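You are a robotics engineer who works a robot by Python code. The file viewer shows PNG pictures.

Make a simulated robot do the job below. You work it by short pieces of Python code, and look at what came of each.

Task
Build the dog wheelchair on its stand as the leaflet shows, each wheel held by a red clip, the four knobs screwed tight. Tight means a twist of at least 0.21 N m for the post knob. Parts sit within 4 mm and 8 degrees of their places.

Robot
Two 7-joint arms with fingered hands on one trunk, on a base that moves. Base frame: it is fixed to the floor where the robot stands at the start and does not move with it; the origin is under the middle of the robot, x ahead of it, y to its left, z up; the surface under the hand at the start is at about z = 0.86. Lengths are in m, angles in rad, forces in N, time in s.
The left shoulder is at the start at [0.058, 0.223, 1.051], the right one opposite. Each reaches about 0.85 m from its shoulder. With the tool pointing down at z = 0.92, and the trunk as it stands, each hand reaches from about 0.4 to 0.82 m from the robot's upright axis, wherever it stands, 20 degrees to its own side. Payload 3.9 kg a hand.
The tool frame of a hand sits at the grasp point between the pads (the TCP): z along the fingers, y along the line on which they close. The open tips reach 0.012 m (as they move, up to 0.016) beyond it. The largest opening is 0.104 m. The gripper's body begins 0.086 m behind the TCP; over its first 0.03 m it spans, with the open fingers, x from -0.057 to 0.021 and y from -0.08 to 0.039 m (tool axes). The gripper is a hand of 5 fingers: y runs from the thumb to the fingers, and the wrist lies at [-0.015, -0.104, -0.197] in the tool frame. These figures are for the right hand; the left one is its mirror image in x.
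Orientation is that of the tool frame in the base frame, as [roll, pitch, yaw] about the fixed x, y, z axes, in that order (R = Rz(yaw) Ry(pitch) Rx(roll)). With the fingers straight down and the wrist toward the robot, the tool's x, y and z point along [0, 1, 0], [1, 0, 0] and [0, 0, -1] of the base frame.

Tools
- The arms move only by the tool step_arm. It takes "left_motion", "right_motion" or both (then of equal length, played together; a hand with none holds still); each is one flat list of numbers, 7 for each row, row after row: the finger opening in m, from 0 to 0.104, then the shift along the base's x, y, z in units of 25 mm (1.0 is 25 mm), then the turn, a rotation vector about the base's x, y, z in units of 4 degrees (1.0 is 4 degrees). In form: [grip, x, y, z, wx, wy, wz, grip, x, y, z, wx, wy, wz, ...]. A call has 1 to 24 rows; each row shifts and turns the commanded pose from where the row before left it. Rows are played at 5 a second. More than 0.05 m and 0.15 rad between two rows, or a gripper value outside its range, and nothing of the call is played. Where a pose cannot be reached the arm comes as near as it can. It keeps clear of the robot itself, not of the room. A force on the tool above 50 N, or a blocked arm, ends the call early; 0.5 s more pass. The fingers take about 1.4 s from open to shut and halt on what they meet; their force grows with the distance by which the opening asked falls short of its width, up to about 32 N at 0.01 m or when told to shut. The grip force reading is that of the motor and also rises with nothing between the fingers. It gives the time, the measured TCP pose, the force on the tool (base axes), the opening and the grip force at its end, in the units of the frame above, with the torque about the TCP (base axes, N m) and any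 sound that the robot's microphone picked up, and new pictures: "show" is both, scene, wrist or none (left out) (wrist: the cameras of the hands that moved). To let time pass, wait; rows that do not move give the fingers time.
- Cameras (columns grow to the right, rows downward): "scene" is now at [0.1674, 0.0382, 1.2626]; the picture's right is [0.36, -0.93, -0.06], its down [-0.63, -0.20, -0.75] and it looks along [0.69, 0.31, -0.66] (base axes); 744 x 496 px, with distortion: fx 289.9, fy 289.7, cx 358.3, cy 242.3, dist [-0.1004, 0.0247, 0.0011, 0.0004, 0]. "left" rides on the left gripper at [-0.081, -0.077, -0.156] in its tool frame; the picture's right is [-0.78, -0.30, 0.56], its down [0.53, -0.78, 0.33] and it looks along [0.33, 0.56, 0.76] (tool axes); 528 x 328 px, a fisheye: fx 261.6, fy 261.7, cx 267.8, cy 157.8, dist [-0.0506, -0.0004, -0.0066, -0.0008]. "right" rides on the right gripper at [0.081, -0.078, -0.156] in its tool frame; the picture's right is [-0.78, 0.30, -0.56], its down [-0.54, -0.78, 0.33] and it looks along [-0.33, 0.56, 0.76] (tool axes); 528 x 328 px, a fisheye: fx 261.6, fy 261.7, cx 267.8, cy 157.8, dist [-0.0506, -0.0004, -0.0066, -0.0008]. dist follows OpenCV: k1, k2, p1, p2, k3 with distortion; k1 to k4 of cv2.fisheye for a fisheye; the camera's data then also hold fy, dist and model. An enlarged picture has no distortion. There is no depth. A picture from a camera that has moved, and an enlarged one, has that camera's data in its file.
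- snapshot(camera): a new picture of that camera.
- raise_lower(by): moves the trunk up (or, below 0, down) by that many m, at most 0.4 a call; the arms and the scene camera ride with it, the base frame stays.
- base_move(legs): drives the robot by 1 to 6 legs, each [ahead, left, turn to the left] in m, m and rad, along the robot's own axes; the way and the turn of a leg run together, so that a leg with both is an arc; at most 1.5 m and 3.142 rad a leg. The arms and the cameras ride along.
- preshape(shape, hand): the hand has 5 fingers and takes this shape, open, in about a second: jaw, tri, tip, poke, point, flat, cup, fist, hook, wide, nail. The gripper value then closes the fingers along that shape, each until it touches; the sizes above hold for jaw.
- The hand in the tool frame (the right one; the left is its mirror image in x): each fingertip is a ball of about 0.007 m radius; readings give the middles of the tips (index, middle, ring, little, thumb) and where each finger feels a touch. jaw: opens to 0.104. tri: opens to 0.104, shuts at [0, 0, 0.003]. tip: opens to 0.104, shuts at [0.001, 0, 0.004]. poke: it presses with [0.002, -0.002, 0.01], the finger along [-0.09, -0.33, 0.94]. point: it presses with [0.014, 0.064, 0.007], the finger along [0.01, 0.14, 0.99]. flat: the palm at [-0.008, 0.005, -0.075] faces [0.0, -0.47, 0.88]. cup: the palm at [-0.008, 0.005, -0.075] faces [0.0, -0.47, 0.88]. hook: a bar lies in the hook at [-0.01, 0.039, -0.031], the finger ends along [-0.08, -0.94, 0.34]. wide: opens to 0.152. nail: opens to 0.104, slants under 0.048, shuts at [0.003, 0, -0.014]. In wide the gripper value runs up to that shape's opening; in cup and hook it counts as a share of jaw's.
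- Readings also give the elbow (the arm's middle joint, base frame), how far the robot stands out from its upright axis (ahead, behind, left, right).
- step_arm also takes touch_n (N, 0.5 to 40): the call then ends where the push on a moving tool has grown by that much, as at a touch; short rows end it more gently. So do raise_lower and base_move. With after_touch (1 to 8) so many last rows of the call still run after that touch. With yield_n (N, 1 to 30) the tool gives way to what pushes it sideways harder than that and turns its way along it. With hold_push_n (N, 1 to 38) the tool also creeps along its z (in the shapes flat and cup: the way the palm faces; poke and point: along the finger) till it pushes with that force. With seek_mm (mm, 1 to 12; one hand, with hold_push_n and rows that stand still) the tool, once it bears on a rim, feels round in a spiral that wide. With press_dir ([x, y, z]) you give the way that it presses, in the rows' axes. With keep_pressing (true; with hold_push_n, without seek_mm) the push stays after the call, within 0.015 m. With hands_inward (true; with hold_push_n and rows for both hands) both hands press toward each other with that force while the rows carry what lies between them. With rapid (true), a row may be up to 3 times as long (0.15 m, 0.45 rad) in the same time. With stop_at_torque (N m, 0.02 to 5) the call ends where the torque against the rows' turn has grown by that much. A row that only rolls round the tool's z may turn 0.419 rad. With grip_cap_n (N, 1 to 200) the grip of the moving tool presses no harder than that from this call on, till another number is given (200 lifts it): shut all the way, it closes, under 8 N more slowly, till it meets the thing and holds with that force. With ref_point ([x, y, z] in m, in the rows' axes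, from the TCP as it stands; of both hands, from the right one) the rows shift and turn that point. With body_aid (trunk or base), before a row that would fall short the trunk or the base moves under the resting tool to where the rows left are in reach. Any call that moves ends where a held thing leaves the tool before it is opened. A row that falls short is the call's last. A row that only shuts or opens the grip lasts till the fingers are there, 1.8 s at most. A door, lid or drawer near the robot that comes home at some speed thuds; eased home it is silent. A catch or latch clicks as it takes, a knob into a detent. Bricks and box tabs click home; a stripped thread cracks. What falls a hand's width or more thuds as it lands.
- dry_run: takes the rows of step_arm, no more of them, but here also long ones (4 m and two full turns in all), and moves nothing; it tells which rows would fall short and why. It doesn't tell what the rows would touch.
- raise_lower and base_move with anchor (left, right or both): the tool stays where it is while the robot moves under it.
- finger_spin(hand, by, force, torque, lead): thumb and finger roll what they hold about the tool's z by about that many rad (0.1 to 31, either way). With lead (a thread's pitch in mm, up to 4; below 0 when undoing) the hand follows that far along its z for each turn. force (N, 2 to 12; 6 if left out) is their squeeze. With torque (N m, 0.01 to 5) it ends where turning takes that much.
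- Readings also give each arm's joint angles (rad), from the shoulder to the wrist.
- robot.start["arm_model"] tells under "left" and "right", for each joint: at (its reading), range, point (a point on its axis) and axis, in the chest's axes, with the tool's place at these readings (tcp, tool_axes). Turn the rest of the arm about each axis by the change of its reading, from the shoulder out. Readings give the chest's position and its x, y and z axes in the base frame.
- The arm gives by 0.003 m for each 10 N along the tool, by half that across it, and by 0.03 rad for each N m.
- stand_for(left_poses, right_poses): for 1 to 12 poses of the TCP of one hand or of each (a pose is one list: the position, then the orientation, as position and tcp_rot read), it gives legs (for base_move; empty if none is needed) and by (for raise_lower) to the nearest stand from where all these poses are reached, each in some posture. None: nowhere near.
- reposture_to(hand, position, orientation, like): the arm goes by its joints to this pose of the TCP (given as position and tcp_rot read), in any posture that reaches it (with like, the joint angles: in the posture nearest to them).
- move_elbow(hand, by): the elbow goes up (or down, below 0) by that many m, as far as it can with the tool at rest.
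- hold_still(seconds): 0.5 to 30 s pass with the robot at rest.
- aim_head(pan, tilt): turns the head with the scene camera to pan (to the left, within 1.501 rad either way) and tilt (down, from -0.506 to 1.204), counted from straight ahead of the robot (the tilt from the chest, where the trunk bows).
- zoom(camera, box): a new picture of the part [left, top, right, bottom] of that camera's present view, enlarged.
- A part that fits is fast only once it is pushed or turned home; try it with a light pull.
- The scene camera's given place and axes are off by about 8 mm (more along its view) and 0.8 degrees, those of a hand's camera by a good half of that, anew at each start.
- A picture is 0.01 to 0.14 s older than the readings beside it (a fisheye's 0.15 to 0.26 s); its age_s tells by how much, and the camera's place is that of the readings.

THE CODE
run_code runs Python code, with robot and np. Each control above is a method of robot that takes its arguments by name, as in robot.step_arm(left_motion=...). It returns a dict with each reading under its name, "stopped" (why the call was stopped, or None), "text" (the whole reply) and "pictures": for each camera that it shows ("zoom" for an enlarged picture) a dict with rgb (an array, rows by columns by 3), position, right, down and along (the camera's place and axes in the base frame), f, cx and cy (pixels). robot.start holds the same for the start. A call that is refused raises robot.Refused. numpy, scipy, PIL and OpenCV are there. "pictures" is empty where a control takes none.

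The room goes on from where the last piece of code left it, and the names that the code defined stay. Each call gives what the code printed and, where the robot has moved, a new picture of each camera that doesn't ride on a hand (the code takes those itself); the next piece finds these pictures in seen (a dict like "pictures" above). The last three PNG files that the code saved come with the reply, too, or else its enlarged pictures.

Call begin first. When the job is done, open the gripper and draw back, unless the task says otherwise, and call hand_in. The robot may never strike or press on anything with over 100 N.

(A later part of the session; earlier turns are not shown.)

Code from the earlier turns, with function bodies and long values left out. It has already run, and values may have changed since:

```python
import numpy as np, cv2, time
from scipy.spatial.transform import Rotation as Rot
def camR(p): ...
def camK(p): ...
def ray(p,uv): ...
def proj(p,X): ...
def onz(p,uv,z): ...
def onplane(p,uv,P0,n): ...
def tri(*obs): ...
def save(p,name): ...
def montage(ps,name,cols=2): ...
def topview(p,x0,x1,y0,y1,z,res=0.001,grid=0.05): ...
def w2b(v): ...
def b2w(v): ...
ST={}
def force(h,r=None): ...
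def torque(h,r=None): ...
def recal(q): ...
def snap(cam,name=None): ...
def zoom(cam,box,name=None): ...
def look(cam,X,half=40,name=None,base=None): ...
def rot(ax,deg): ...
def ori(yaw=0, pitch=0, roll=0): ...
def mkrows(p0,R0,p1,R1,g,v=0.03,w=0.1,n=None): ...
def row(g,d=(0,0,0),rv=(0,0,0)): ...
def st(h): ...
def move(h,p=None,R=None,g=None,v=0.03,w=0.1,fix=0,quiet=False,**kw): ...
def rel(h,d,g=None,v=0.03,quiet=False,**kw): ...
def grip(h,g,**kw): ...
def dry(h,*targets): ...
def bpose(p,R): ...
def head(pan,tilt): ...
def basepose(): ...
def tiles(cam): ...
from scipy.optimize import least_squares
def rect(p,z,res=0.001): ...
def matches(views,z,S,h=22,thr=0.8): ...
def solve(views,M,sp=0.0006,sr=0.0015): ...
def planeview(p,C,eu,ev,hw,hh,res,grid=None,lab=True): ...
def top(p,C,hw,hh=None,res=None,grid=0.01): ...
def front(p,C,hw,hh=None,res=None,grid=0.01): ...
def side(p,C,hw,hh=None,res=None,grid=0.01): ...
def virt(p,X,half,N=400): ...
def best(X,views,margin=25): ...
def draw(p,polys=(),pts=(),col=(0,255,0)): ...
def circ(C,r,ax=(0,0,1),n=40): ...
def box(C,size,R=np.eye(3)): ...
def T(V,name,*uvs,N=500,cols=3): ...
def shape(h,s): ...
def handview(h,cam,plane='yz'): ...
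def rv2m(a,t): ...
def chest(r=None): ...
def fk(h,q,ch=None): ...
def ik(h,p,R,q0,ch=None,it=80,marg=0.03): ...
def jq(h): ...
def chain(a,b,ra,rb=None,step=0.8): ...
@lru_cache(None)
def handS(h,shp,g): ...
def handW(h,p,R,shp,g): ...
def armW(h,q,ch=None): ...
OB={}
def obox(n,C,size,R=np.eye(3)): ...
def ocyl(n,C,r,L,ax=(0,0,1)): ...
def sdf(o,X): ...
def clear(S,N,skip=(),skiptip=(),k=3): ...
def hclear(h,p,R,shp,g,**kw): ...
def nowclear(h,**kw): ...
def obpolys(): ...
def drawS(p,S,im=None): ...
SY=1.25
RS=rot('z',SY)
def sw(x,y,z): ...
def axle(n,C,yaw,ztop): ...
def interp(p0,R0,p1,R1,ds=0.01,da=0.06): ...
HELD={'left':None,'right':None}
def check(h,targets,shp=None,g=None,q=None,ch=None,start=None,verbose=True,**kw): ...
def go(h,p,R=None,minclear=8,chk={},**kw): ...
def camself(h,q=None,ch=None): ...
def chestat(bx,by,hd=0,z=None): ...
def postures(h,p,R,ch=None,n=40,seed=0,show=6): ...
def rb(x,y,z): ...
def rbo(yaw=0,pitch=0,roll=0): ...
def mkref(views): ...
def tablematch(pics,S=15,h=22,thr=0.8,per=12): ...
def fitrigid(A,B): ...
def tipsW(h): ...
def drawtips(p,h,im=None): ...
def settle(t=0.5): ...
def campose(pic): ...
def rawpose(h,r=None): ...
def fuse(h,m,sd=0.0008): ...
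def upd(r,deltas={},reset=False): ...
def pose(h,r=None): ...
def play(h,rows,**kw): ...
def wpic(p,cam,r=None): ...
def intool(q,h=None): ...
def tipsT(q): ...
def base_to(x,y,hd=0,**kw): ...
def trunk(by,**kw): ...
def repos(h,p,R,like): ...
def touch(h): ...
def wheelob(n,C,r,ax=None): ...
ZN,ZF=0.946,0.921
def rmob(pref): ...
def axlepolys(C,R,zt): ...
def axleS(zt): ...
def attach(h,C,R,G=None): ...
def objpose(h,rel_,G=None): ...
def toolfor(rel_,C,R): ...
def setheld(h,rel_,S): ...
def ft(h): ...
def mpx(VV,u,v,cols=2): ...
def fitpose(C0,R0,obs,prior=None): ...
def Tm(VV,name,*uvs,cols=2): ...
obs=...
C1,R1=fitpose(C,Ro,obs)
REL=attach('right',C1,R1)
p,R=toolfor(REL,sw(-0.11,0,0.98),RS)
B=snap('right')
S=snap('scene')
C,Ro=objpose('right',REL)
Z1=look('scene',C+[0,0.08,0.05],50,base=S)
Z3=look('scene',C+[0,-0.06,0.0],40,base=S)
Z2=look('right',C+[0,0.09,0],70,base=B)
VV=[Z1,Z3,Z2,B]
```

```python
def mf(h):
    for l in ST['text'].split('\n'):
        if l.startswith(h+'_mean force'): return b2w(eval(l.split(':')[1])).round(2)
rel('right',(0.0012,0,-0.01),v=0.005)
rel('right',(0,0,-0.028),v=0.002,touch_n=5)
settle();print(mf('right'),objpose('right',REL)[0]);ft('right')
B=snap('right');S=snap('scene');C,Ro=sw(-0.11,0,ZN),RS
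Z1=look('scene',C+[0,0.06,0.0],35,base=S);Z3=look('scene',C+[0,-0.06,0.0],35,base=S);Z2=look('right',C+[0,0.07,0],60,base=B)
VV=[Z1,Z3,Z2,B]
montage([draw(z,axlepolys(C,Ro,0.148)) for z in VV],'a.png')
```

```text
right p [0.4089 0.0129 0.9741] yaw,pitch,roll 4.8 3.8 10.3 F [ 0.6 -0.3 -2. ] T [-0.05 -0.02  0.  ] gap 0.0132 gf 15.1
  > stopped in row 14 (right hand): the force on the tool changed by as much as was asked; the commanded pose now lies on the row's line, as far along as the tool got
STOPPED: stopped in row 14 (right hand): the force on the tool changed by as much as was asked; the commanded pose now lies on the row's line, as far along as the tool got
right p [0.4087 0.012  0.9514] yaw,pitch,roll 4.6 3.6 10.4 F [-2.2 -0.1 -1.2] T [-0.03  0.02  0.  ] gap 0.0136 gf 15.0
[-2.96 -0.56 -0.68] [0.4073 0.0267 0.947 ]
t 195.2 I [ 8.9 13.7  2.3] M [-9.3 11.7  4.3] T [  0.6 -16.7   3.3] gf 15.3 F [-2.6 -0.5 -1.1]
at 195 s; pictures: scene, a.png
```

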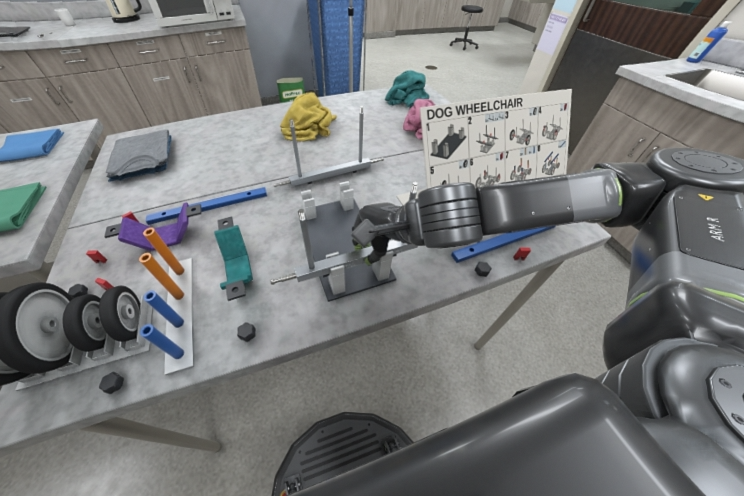

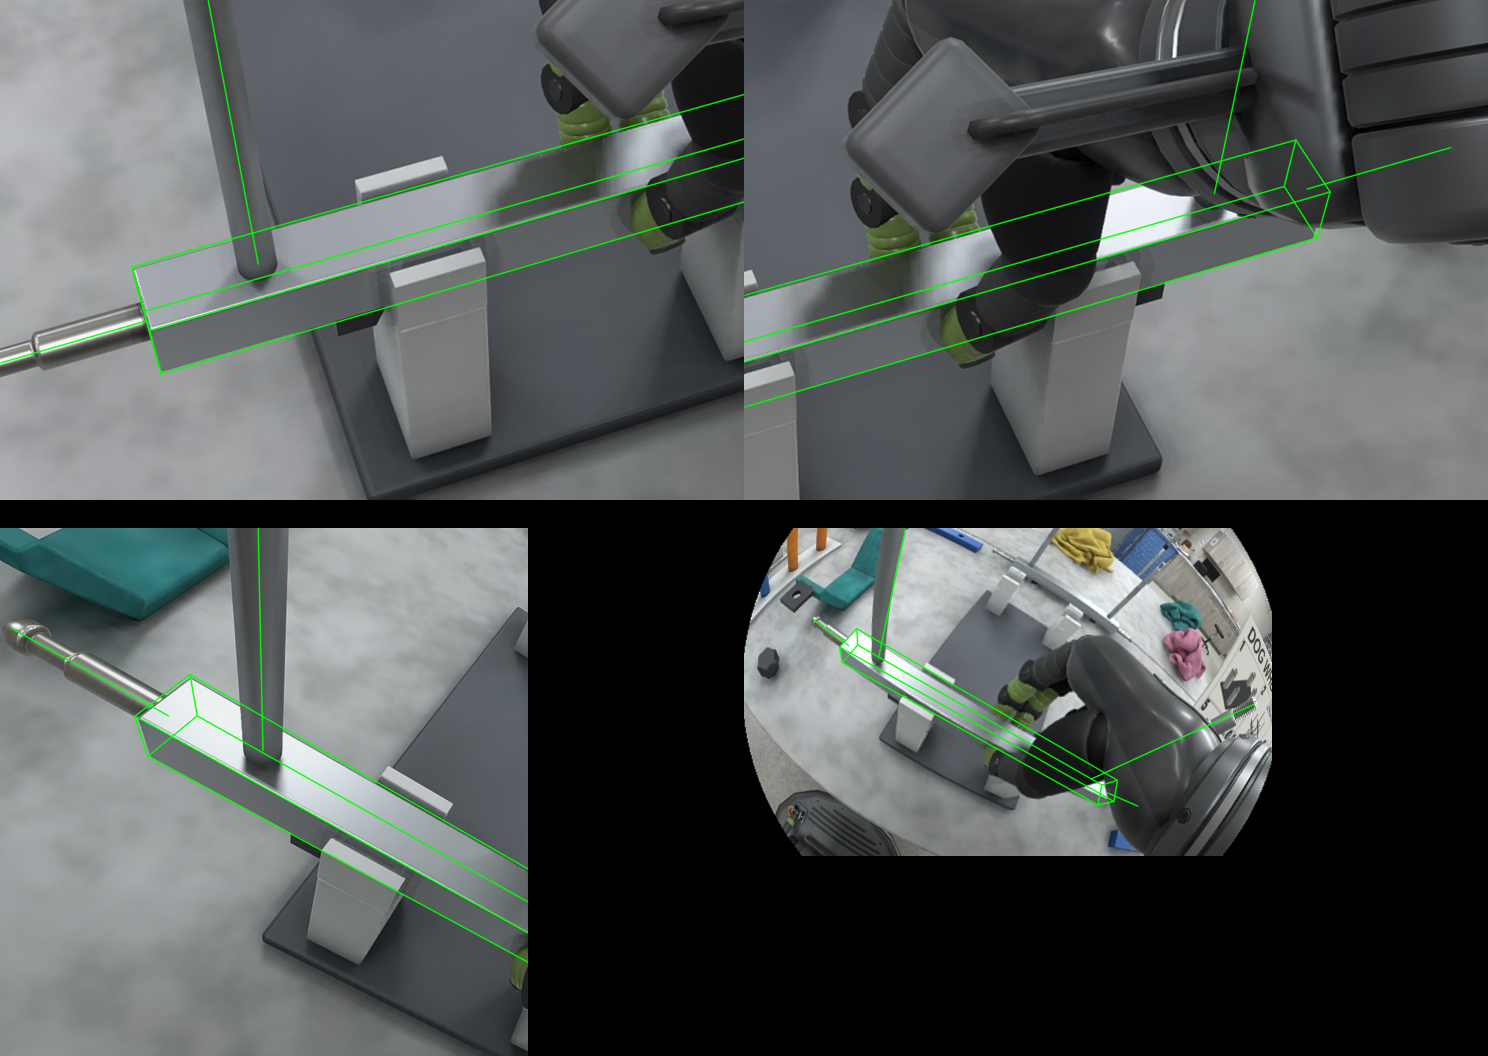

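```python
rel('right',(-0.001,0,0),quiet=True)
grip('right',0.04);HELD['right']=None
axle('A1',sw(-0.11,0,ZN),SY,0.148)
print(nowclear('right'))
move('right',(0.407,0.028,0.957),ori(2,0,0),w=0.05,touch_n=5)
go('right',(0.407,0.035,1.13),ori(1.25),v=0.02,minclear=3)
settle();S=snap('scene');C=sw(-0.11,0,ZN)
Z1=look('scene',C+[0,0,0.05],80,base=S);save(draw(Z1,axlepolys(C,RS,0.148)),'a.png')
R=ori(5.2)
for b in[(0.026,0.166,0),(0.1,0.1,0),(0.1,0.0,0),(0.1,0.2,0)]:
    ch=chestat(*b);print(b)
    postures('right',(0.7657,-0.0155,0.881),R,ch,show=3);postures('right',sw(0.11,0,0.925),R,ch,show=3)
```

```text
right p [0.4077 0.0126 0.9503] yaw,pitch,roll 4.8 3.7 10.5 F [-0.2  0.6  0. ] T [0.   0.01 0.  ] gap 0.0398 gf 0.0
([(-4, 'A1postR', 'palm'), (8, 'A1bar', 'tipT'), (13, 'pillarNR', 'tipF')], [(76, 'A1postR', 'fore'), (157, 'A1postL', 'fore'), (163, 'pillarNR', 'fore')])
right p [0.4074 0.0279 0.9567] yaw,pitch,roll 1.9 -0.2 0.1 F [0.1 0.3 0.6] T [-0.   -0.01 -0.04] gap 0.0398 gf 0.0
right p [0.4071 0.0354 1.1302] yaw,pitch,roll 1.7 0.1 -0.1 F [ 0.1 -0.3 -0.6] T [0.02 0.05 0.  ] gap 0.0398 gf 0.2
(0.026, 0.166, 0)
   (-15, 'A1postR', 'elbow') 48 [ 0.36 -0.06  1.13] [ 1.48  0.05 -2.09  0.18  2.05 -0.72  0.03]
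   (-23, 'A1postR', 'elbow') 48 [ 0.36 -0.04  1.12] [ 1.36 -0.07  0.5   0.18 -0.42 -0.85 -0.14]
   (-23, 'A1postR', 'elbow') 48 [ 0.36 -0.04  1.12] [ 1.37 -0.07  0.53  0.18 -0.45 -0.85 -0.14]
   (63, 'A1postR', 'fore') 48 [ 0.33 -0.15  1.3 ] [ 2.03  0.33 -2.49  1.49 -1.8   0.54 -1.83]
   (40, 'A1postR', 'fore') 48 [ 0.33 -0.21  1.22] [ 1.76  0.52 -2.    1.49 -2.01  0.86 -2.  ]
   (16, 'A1bar', 'elbow') 46 [0.27 0.03 0.96] [ 0.78 -0.29  0.14  1.49 -0.25 -1.55 -0.18]
(0.1, 0.1, 0)
   (30, 'leaf', 'fore') 48 [ 0.44 -0.17  1.23] [ 1.81  0.17 -2.46  1.05 -1.5   0.49 -2.17]
   (26, 'leaf', 'fore') 48 [ 0.44 -0.18  1.23] [ 1.79  0.2  -2.4   1.06 -1.56  0.53 -2.17]
   (8, 'leaf', 'elbow') 48 [ 0.39 -0.16  1.01] [ 1.    0.14 -0.6   1.06 -2.78  1.25 -2.78]
   (78, 'A1postR', 'fore') 48 [ 0.4  -0.18  1.33] [ 2.13  0.21 -2.49  1.76 -2.02  0.65 -1.39]
   (62, 'A1postR', 'fore') 48 [ 0.41 -0.26  1.23] [ 1.78  0.47 -1.99  1.76 -2.16  1.04 -1.68]
   (37, 'A1postR', 'fore') 48 [ 0.4  -0.26  1.08] [ 1.26  0.5  -1.3   1.76 -2.43  1.42 -2.03]
(0.1, 0.0, 0)
   (19, 'leaf', 'fore') 48 [ 0.44 -0.19  1.22] [ 1.76 -0.06 -2.47  0.87 -1.4   0.57 -2.14]
   (18, 'leaf', 'fore') 48 [ 0.44 -0.19  1.21] [ 1.76 -0.06 -2.45  0.87  1.72 -0.58  1.  ]
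   (14, 'leaf', 'fore') 48 [ 0.44 -0.2   1.21] [ 1.74 -0.04 -2.4   0.87  1.66 -0.61  1.01]
   (79, 'A1postR', 'fore') 48 [ 0.4  -0.18  1.33] [ 2.13 -0.1  -2.49  1.57  1.36 -0.63  1.77]
   (79, 'A1postR', 'fore') 48 [ 0.4  -0.18  1.33] [ 2.13 -0.1  -2.49  1.57 -1.79  0.63 -1.37]
   (79, 'A1postR', 'fore') 48 [ 0.4  -0.18  1.33] [ 2.13 -0.1  -2.49  1.57  1.35 -0.63  1.77]
(0.1, 0.2, 0)
   (86, 'A2postR', 'fore') 48 [0.43 0.06 1.24] [ 1.83 -0.31  2.49  1.1   1.59  0.52  2.05]
   (86, 'A2postR', 'fore') 48 [0.43 0.06 1.23] [ 1.83 -0.31  2.47  1.1   1.6   0.53  2.05]
   (86, 'A2postR', 'fore') 48 [0.43 0.07 1.23] [ 1.82 -0.32  2.46  1.1   1.61  0.54  2.05]
   (71, 'A1postR', 'fore') 48 [ 0.37 -0.18  1.31] [ 2.12  0.53 -2.49  1.84 -2.11  0.64 -1.59]
   (55, 'A1postR', 'fore') 48 [ 0.37 -0.22  1.24] [ 1.9   0.7  -2.15  1.84 -2.15  0.87 -1.79]
   (18, 'A1postR', 'fore') 48 [ 0.35 -0.24  1.09] [ 1.23  0.77 -1.26  1.84 -2.34  1.29 -2.17]
at 202 s; pictures: scene, a.png
```

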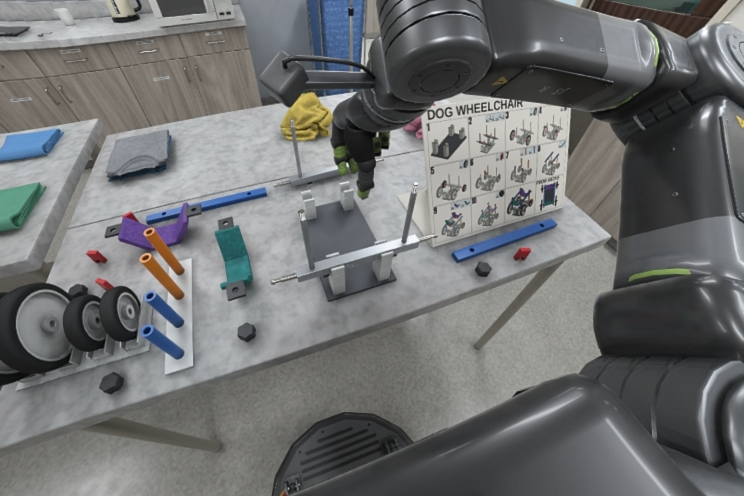

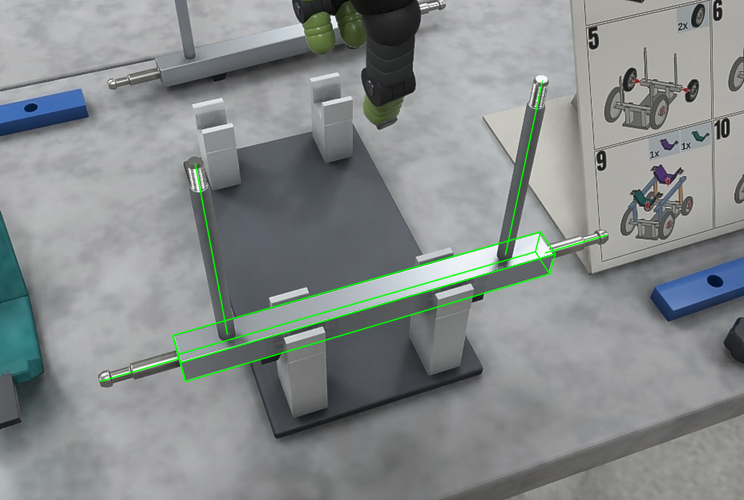

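```python
go('right',(0.5,0.02,1.15),ori(3))
trunk(0.09)
base_to(0.13,0.2,0)
R=ori(5.2)
tg=[(np.array([0.7657,-0.0155,1.1]),R),(np.array([0.7657,-0.0155,0.881]),R),(np.array([0.7657,-0.0155,0.98]),R),(sw(0.11,0,0.97),ori(1.25)),(sw(0.11,0,0.925),ori(1.25))]
check('right',tg,skip=('A2',));print(dry('right',*tg).split('\n')[0]);st('right');print(jq('right'),b2w(ST['right_elbow']))
```

```text
right p [0.5001 0.0203 1.1501] yaw,pitch,roll 3.0 0.1 -0.5 F [-0.3  0.1 -0.6] T [ 0.02  0.01 -0.05] gap 0.0398 gf 0.0
trunk [-0.0072  0.1652  1.2696] [-0.385, 0.007] None
base [0.1246 0.2002] 0.9 None
 to [ 0.766 -0.016  1.1  ] ik True hand (166, 'leaf', 'flange') arm (122, 'leaf', 'fore')  cam 48 q [ 1.51  0.65 -1.37  1.31 -2.02  1.17 -2.53]
 to [ 0.766 -0.016  0.881] ik True hand (9, 'table', 'tipF') arm (17, 'leaf', 'fore')  cam 48 q [ 1.17  0.56 -1.47  1.1  -2.23  0.77 -2.45]
 to [ 0.766 -0.016  0.98 ] ik True hand (19, 'table', 'tipF') arm (19, 'leaf', 'fore')  cam 48 q [ 1.32  0.64 -1.43  1.26 -2.15  0.96 -2.47]
 to [0.626 0.032 0.97 ] ik True hand (37, 'pillarFR', 'tipT') arm (46, 'leaf', 'fore')  cam 48 q [ 1.23  0.81 -1.47  1.9  -2.44  1.23 -1.94]
 to [0.626 0.032 0.925] ik True hand (22, 'pillarFL', 'tipF') arm (34, 'A1postR', 'fore')  cam 48 q [ 1.15  0.79 -1.51  1.85 -2.53  1.16 -1.9 ]
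every row is in reach
right p [0.6046 0.0565 1.24  ] yaw,pitch,roll 3.0 -0.1 -0.2 F [-0.1 -0.3  1.1] T [-0.03 -0.03  0.01] gap 0.0398 gf 0.0
[ 1.766  0.726 -1.267  1.883 -1.878  1.644 -2.086] [ 0.3893 -0.2259  1.3274]
at 206 s; pictures: scene
```

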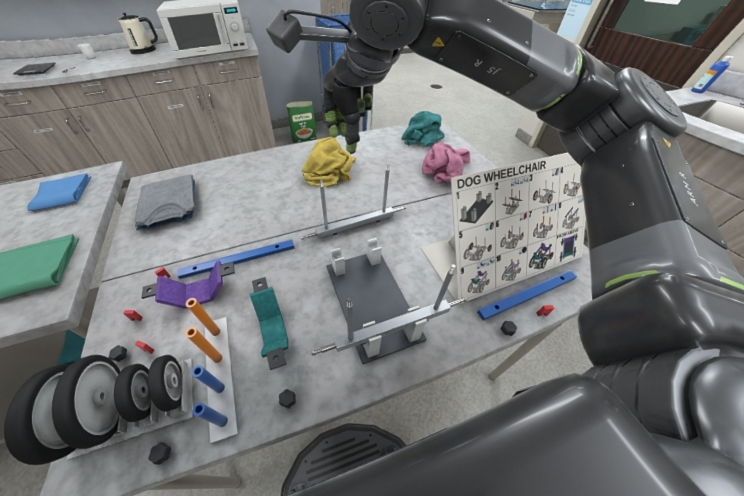

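```python
def elbow(h,by):
    r=upd(robot.move_elbow(hand=h,by=by));print('elbow',b2w(ST[h+'_elbow']),jq(h),r['stopped'])
go('right',(0.7657,-0.0155,1.08),R)
elbow('right',0.08)
go('right',(0.7657,-0.0155,1.0),R,v=0.02);print(nowclear('right'))
check('right',tg[1:],skip=('A2',))
settle();B=snap('right');S=snap('scene');C,Ro=np.array([0.7657,-0.0155,0.877]),rot('z',5.2)
Z1=look('scene',C+[0,0,0.05],50,base=S);Z2=look('right',C+[0,0.07,0],60,base=B);Z3=look('right',C+[0,-0.1,0],50,base=B)
montage([draw(Z1,axlepolys(C,Ro,0.173)),top(Z2,(0.76,0.06,0.887),0.07),top(Z3,(0.77,-0.09,0.887),0.07)],'a.png',3)
```

```text
right p [ 0.7647 -0.0152  1.0788] yaw,pitch,roll 5.1 -0.1 0.0 F [-0.5 -0.1 -0.4] T [-0.01  0.02 -0.02] gap 0.0398 gf 0.1
elbow [ 0.407  -0.1995  1.3282] [ 1.798  0.632 -1.953  1.304 -1.747  0.857 -2.409] None
right p [ 0.7657 -0.0162  1.0001] yaw,pitch,roll 5.5 -0.3 0.1 F [ 0.1  0.6 -0.2] T [-0.01 -0.02  0.  ] gap 0.0398 gf 0.1
([(36, 'A2postR', 'curl'), (70, 'A2postL', 'finger'), (103, 'A2bar', 'tipF')], [(84, 'leaf', 'fore'), (153, 'A2postR', 'fore'), (161, 'A1postR', 'upper')])
 to [ 0.766 -0.016  0.881] ik True hand (9, 'table', 'tipF') arm (27, 'leaf', 'fore')  cam 48 q [ 1.43  0.51 -2.02  1.08 -1.99  0.54 -2.25]
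 to [ 0.766 -0.016  0.98 ] ik True hand (19, 'table', 'tipF') arm (29, 'leaf', 'fore')  cam 48 q [ 1.62  0.6  -1.99  1.25 -1.89  0.7  -2.31]
 to [0.626 0.032 0.97 ] ik True hand (37, 'pillarFR', 'tipT') arm (72, 'leaf', 'fore')  cam 48 q [ 1.65  0.75 -2.02  1.89 -2.35  1.   -1.67]
 to [0.626 0.032 0.925] ik True hand (22, 'pillarFL', 'tipF') arm (62, 'A1postR', 'fore')  cam 48 q [ 1.55  0.72 -2.04  1.84 -2.46  0.95 -1.61]
at 212 s; pictures: scene
```

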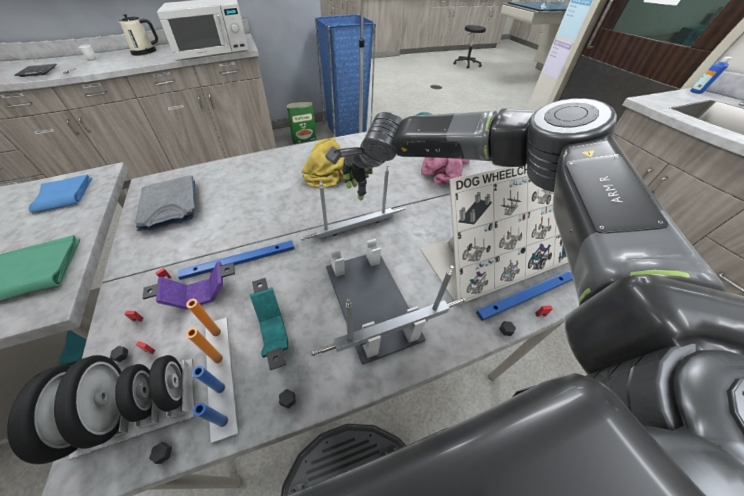

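View /workdir/runs/start0/a.png

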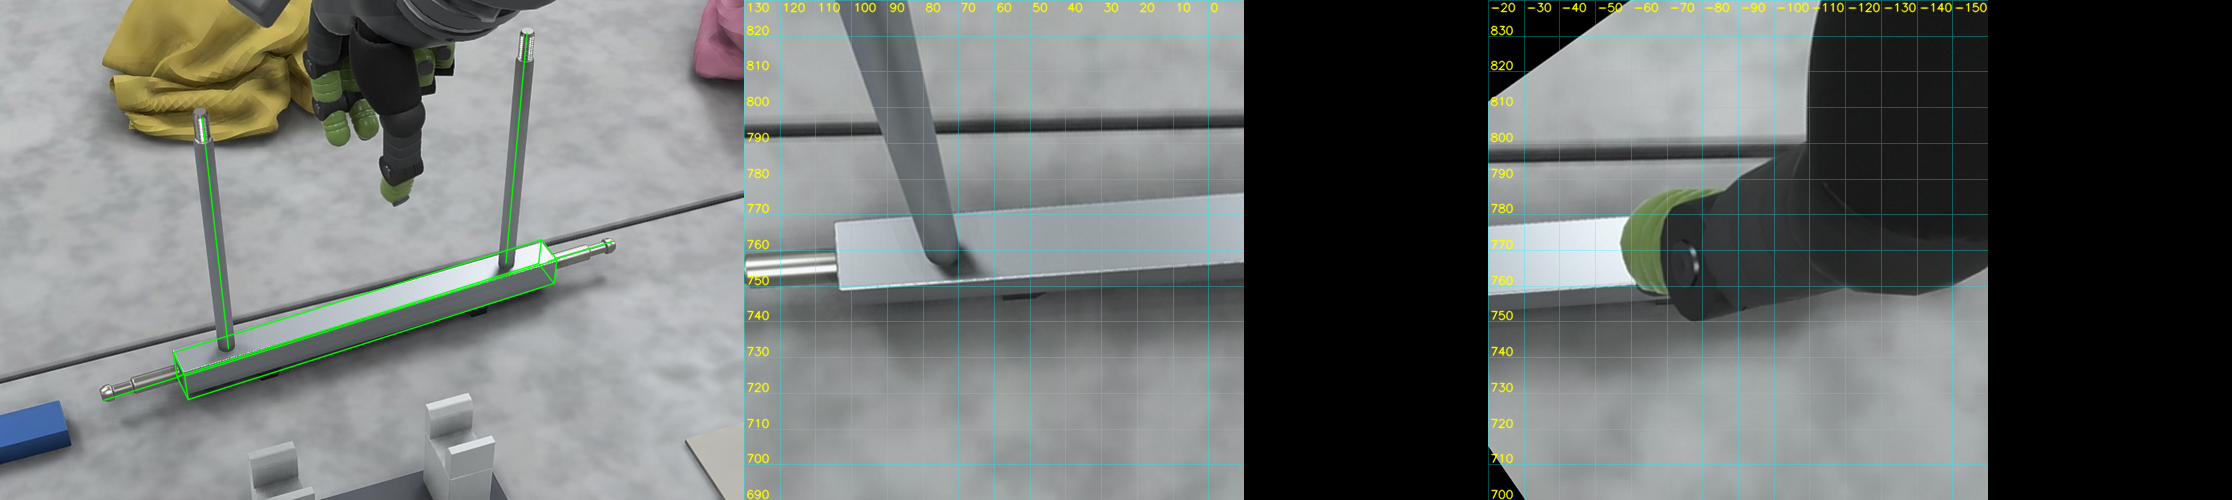

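```python
R=ori(4.0);C=np.array([0.7667,-0.016,0.877]);axle('A2',C,4.0,0.173)
move('right',(0.7667,-0.016,0.92),R,v=0.02);print(nowclear('right'))
move('right',(0.7667,-0.016,0.881),R,v=0.008,touch_n=4);print(nowclear('right'))
grip('right',0.0,grip_cap_n=15);ft('right')
G0=pose('right');REL=attach('right',C,rot('z',4.0),G0);setheld('right',REL,axleS(0.173));rmob('A2')
rel('right',(0,0,0.03),v=0.006);ft('right')
settle();B=snap('right');S=snap('scene');C,Ro=objpose('right',REL)
Z1=look('scene',C+[0,0,0.05],50,base=S)
montage([draw(Z1,axlepolys(C,Ro,0.173)),draw(B,axlepolys(C,Ro,0.173))],'a.png')
```

```text
right p [ 0.7668 -0.0161  0.9198] yaw,pitch,roll 3.9 0.2 0.0 F [ 0.4 -0.9 -0.9] T [ 0.    0.01 -0.04] gap 0.0398 gf 0.0
([(27, 'A2bar', 'tipF'), (27, 'A2postR', 'palm'), (48, 'table', 'tipF')], [(37, 'leaf', 'fore'), (100, 'A2postR', 'fore'), (120, 'A2postL', 'fore')])
right p [ 0.7667 -0.0157  0.8814] yaw,pitch,roll 3.9 0.2 0.0 F [ 0.2 -0.5  0.5] T [ 0.04  0.03 -0.01] gap 0.0398 gf 0.1
([(9, 'A2bar', 'tipT'), (10, 'table', 'tipF'), (27, 'A2postR', 'palm')], [(27, 'leaf', 'fore'), (87, 'A2postR', 'fore'), (102, 'A1postR', 'elbow')])
right p [ 0.7667 -0.0157  0.8814] yaw,pitch,roll 3.9 0.2 0.0 F [-0.3  0.2 -0.3] T [-0.03 -0.02  0.01] gap 0.0147 gf 14.6
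t 217.8 I [ 7.6 14.6  3.8] M [-8.7 15.3  4.2] T [ -0.8 -15.4   3. ] gf 14.6 F [-0.3  0.2 -0.3]
right p [ 0.7667 -0.016   0.9113] yaw,pitch,roll 4.5 0.3 0.2 F [ 0.1 -0.7 -2.1] T [-0.   -0.01  0.  ] gap 0.0146 gf 15.1
t 219.4 I [ 7.6 14.6  3.8] M [-8.7 15.3  4.2] T [ -0.8 -15.4   3. ] gf 15.1 F [ 0.1 -0.7 -2.1]
at 220 s; pictures: scene, a.png
```

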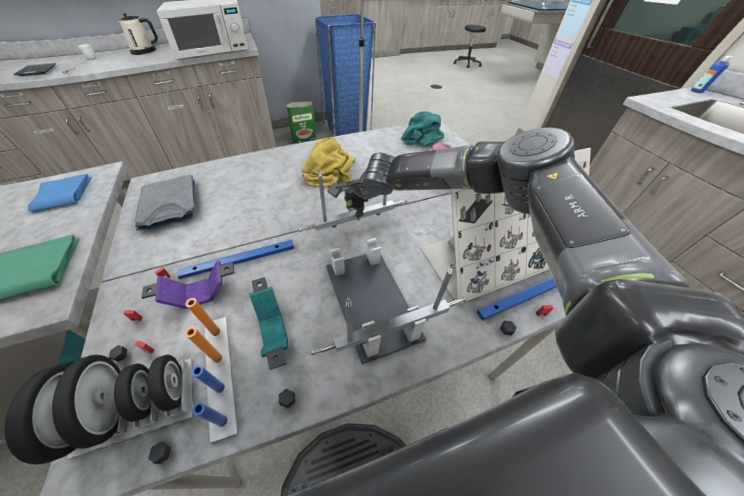

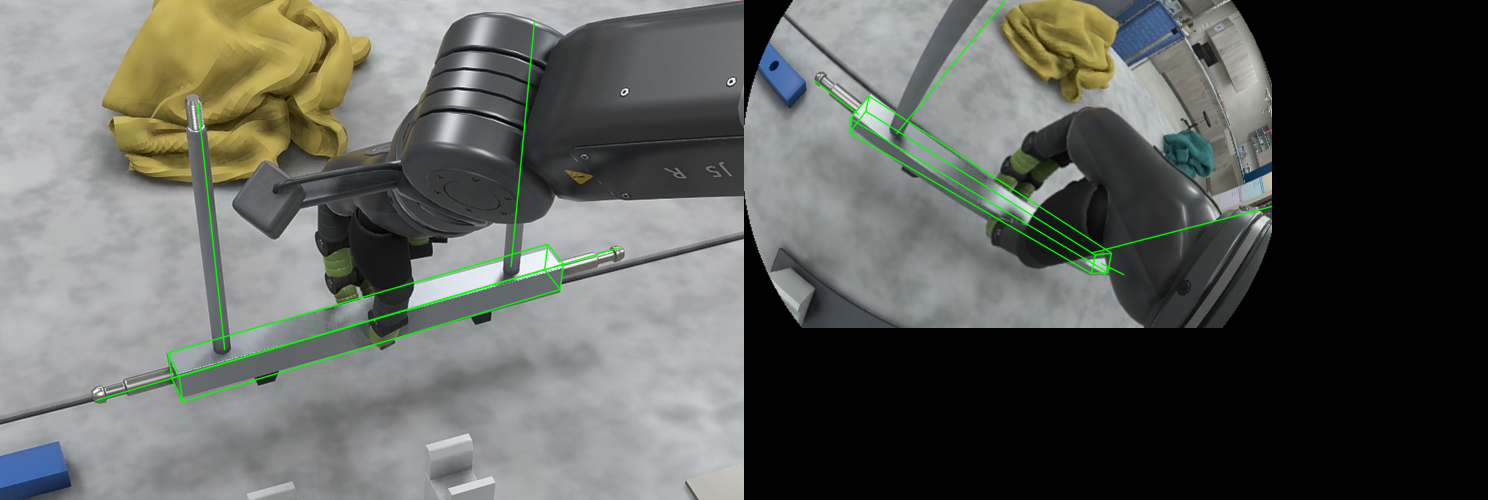

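```python
go('right',(0.755,0.01,0.962),ori(3),v=0.012);print(nowclear('right'))
p,R=toolfor(REL,sw(0.11,0,0.955),RS)
go('right',p,R,v=0.012,minclear=5);print(nowclear('right'));ft('right')
settle();B=snap('right');S=snap('scene');C,Ro=objpose('right',REL)
Z1=look('scene',C+[0,0.08,0.06],40,base=S);Z3=look('scene',C+[0,-0.08,0.0],30,base=S);Z2=look('right',C+[0,0.09,0],70,base=B)
VV=[Z1,Z3,Z2,B]
pil=[l for n in('pillarFL','pillarFR') for l in box(OB[n][1],OB[n][2]*2,OB[n][3])]
montage([draw(z,axlepolys(C,Ro,0.173)+pil) for z in VV],'a.png')
```

```text
right p [0.7552 0.0098 0.9622] yaw,pitch,roll 2.8 0.1 -0.1 F [ 0.1  0.3 -2.7] T [-0.    0.03  0.01] gap 0.0137 gf 14.7
([(90, 'table', 'tipF'), (91, 'pillarFR', 'thumb'), (107, 'pillarFL', 'thumb')], [(75, 'leaf', 'fore'), (142, 'A1postR', 'elbow'), (179, 'leafgusset', 'elbow')])
right p [0.625  0.0322 0.9597] yaw,pitch,roll 1.3 -0.1 -0.1 F [-0.4 -0.3 -3. ] T [-0.02  0.01 -0.07] gap 0.0136 gf 15.4
([(30, 'pillarFL', 'tipF'), (30, 'pillarFR', 'tipF'), (81, 'plate', 'tipF')], [(85, 'A1postR', 'fore'), (119, 'leaf', 'fore'), (122, 'A1postL', 'fore')])
t 223.8 I [ 7.6 14.6  3.8] M [-8.3 15.4  3.5] T [ -0.8 -15.4   3. ] gf 15.4 F [-0.4 -0.3 -3. ]
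at 224 s; pictures: scene, a.png
```

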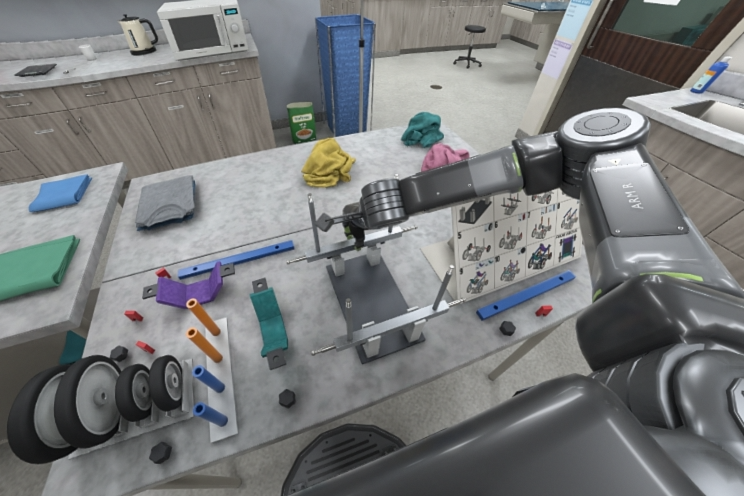

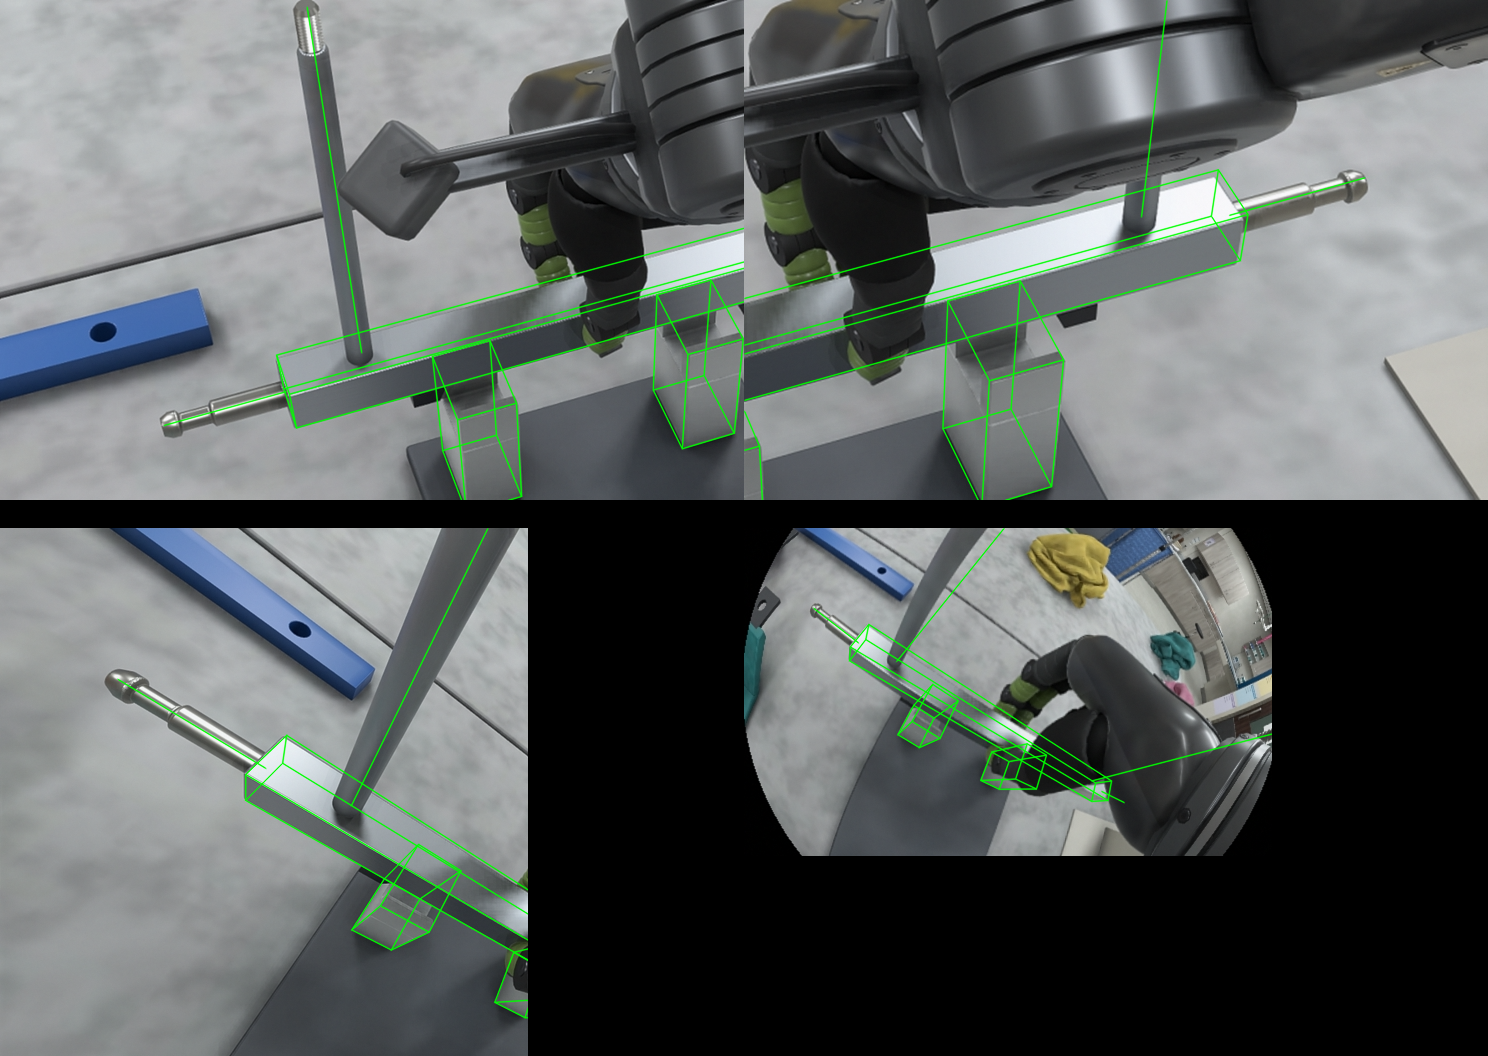

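```python
rel('right',(0.0005,0,-0.01),v=0.005)
rel('right',(0,0,-0.028),v=0.002,touch_n=5)
settle();print(mf('right'),objpose('right',REL)[0]);ft('right')
B=snap('right');S=snap('scene');C,Ro=sw(0.11,0,ZF),RS
Z1=look('scene',C+[0,0.06,0.0],28,base=S);Z3=look('scene',C+[0,-0.06,0.0],28,base=S)
montage([draw(z,axlepolys(C,Ro,0.173)) for z in (Z1,Z3)],'a.png')
```

```text
right p [0.6248 0.0323 0.9501] yaw,pitch,roll 1.3 -0.2 -0.1 F [-0.5  0.4 -2. ] T [-0.01 -0.01  0.02] gap 0.0147 gf 14.2
  > stopped in row 14 (right hand): the force on the tool changed by as much as was asked; the commanded pose now lies on the row's line, as far along as the tool got
STOPPED: stopped in row 14 (right hand): the force on the tool changed by as much as was asked; the commanded pose now lies on the row's line, as far along as the tool got
right p [0.6258 0.0316 0.9257] yaw,pitch,roll 1.1 -0.3 -0.1 F [-0.2 -2.6 -1.2] T [0.07 0.01 0.03] gap 0.0143 gf 15.5
[-0.6  -2.47 -1.19] [0.6258 0.0313 0.9213]
t 229.5 I [ 8.3 13.   3. ] M [-9.3 13.6  3.3] T [ -1.  -15.5   3.3] gf 15.3 F [-0.5 -2.3 -1.5]
at 229 s; pictures: scene, a.png
```

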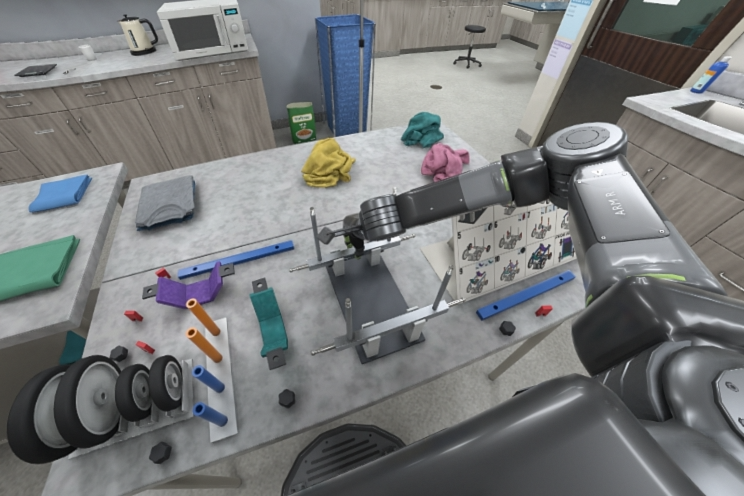

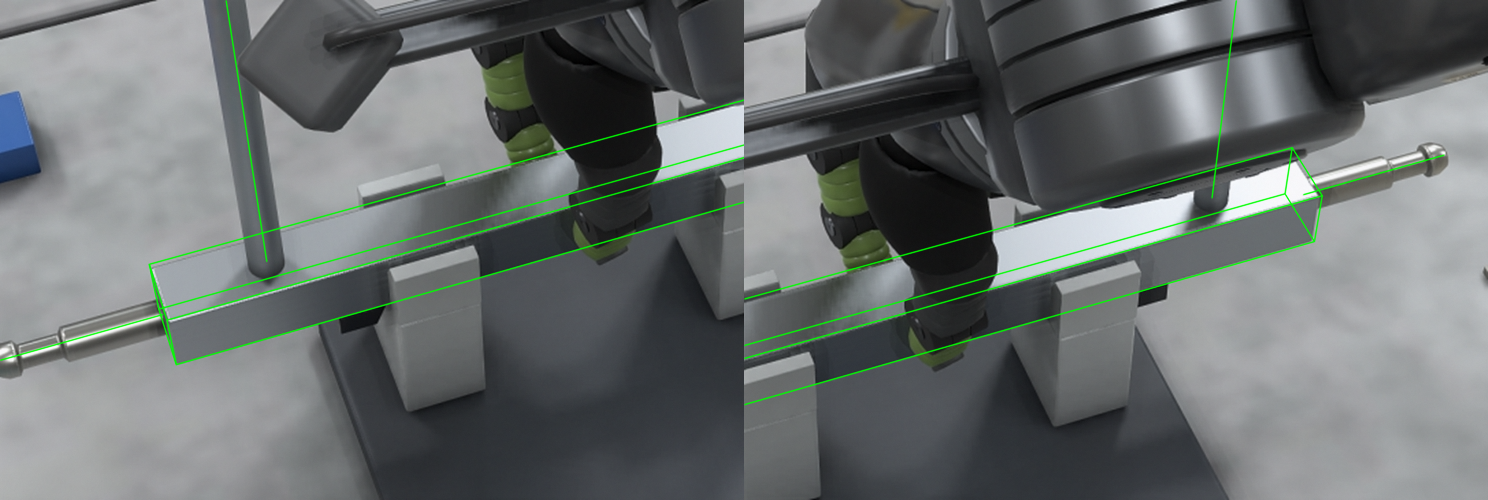

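```python
grip('right',0.04);HELD['right']=None
axle('A2',sw(0.11,0,ZF),SY,0.173)
go('right',(0.626,0.035,1.14),ori(1.25),v=0.025,minclear=5)
STUB={'NL':sw(-0.11,0.166,ZN),'NR':sw(-0.11,-0.166,ZN),'FL':sw(0.11,0.166,ZF),'FR':sw(0.11,-0.166,ZF)}
go('right',(0.56,0.09,1.14),ori(1.25));settle();B=snap('right')
ZA={k:look('right',X*1+[0,-0.02*np.sign(X[1]),0],22,base=B) for k,X in STUB.items() if k!='NR'}
go('right',(0.5,-0.17,1.25),ori(-10));settle();B=snap('right');S=snap('scene')
ZA['NR']=look('right',STUB['NR']+[0,0.02,0],22,base=B)
ZA['FR']=look('right',STUB['FR']+[0,0.02,0],22,base=B)
ZB={k:look('scene',X*1+[0,-0.02*np.sign(X[1]),0],16,base=S) for k,X in STUB.items()}
def tv(z,k): 
    X=STUB[k]+[0,-0.02*np.sign(STUB[k][1]),0];return top(z,X,0.035,0.016,res=0.0001,grid=0.005)
montage([im for k in STUB for im in (tv(ZA[k],k),tv(ZB[k],k))],'a.png')
```

```text
right p [0.6261 0.0324 0.9264] yaw,pitch,roll 1.2 -0.1 -0.1 F [ 0.2 -0.1  0.5] T [-0.02  0.01  0.05] gap 0.0402 gf 0.1
right p [0.6255 0.0354 1.14  ] yaw,pitch,roll 1.2 -0.1 -0.1 F [ 0.1  0.4 -0.1] T [-0.01 -0.01 -0.01] gap 0.0402 gf 0.1
right p [0.56   0.0897 1.1397] yaw,pitch,roll 1.2 0.3 -0.4 F [ 0.2  0.3 -0.3] T [-0.01 -0.02  0.01] gap 0.0402 gf 0.1
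right p [ 0.4994 -0.1705  1.2505] yaw,pitch,roll -9.8 0.1 -0.2 F [ 0.3 -1.   0.4] T [ 0.01 -0.01 -0.01] gap 0.0402 gf 0.0
at 239 s; pictures: scene, a.png
```

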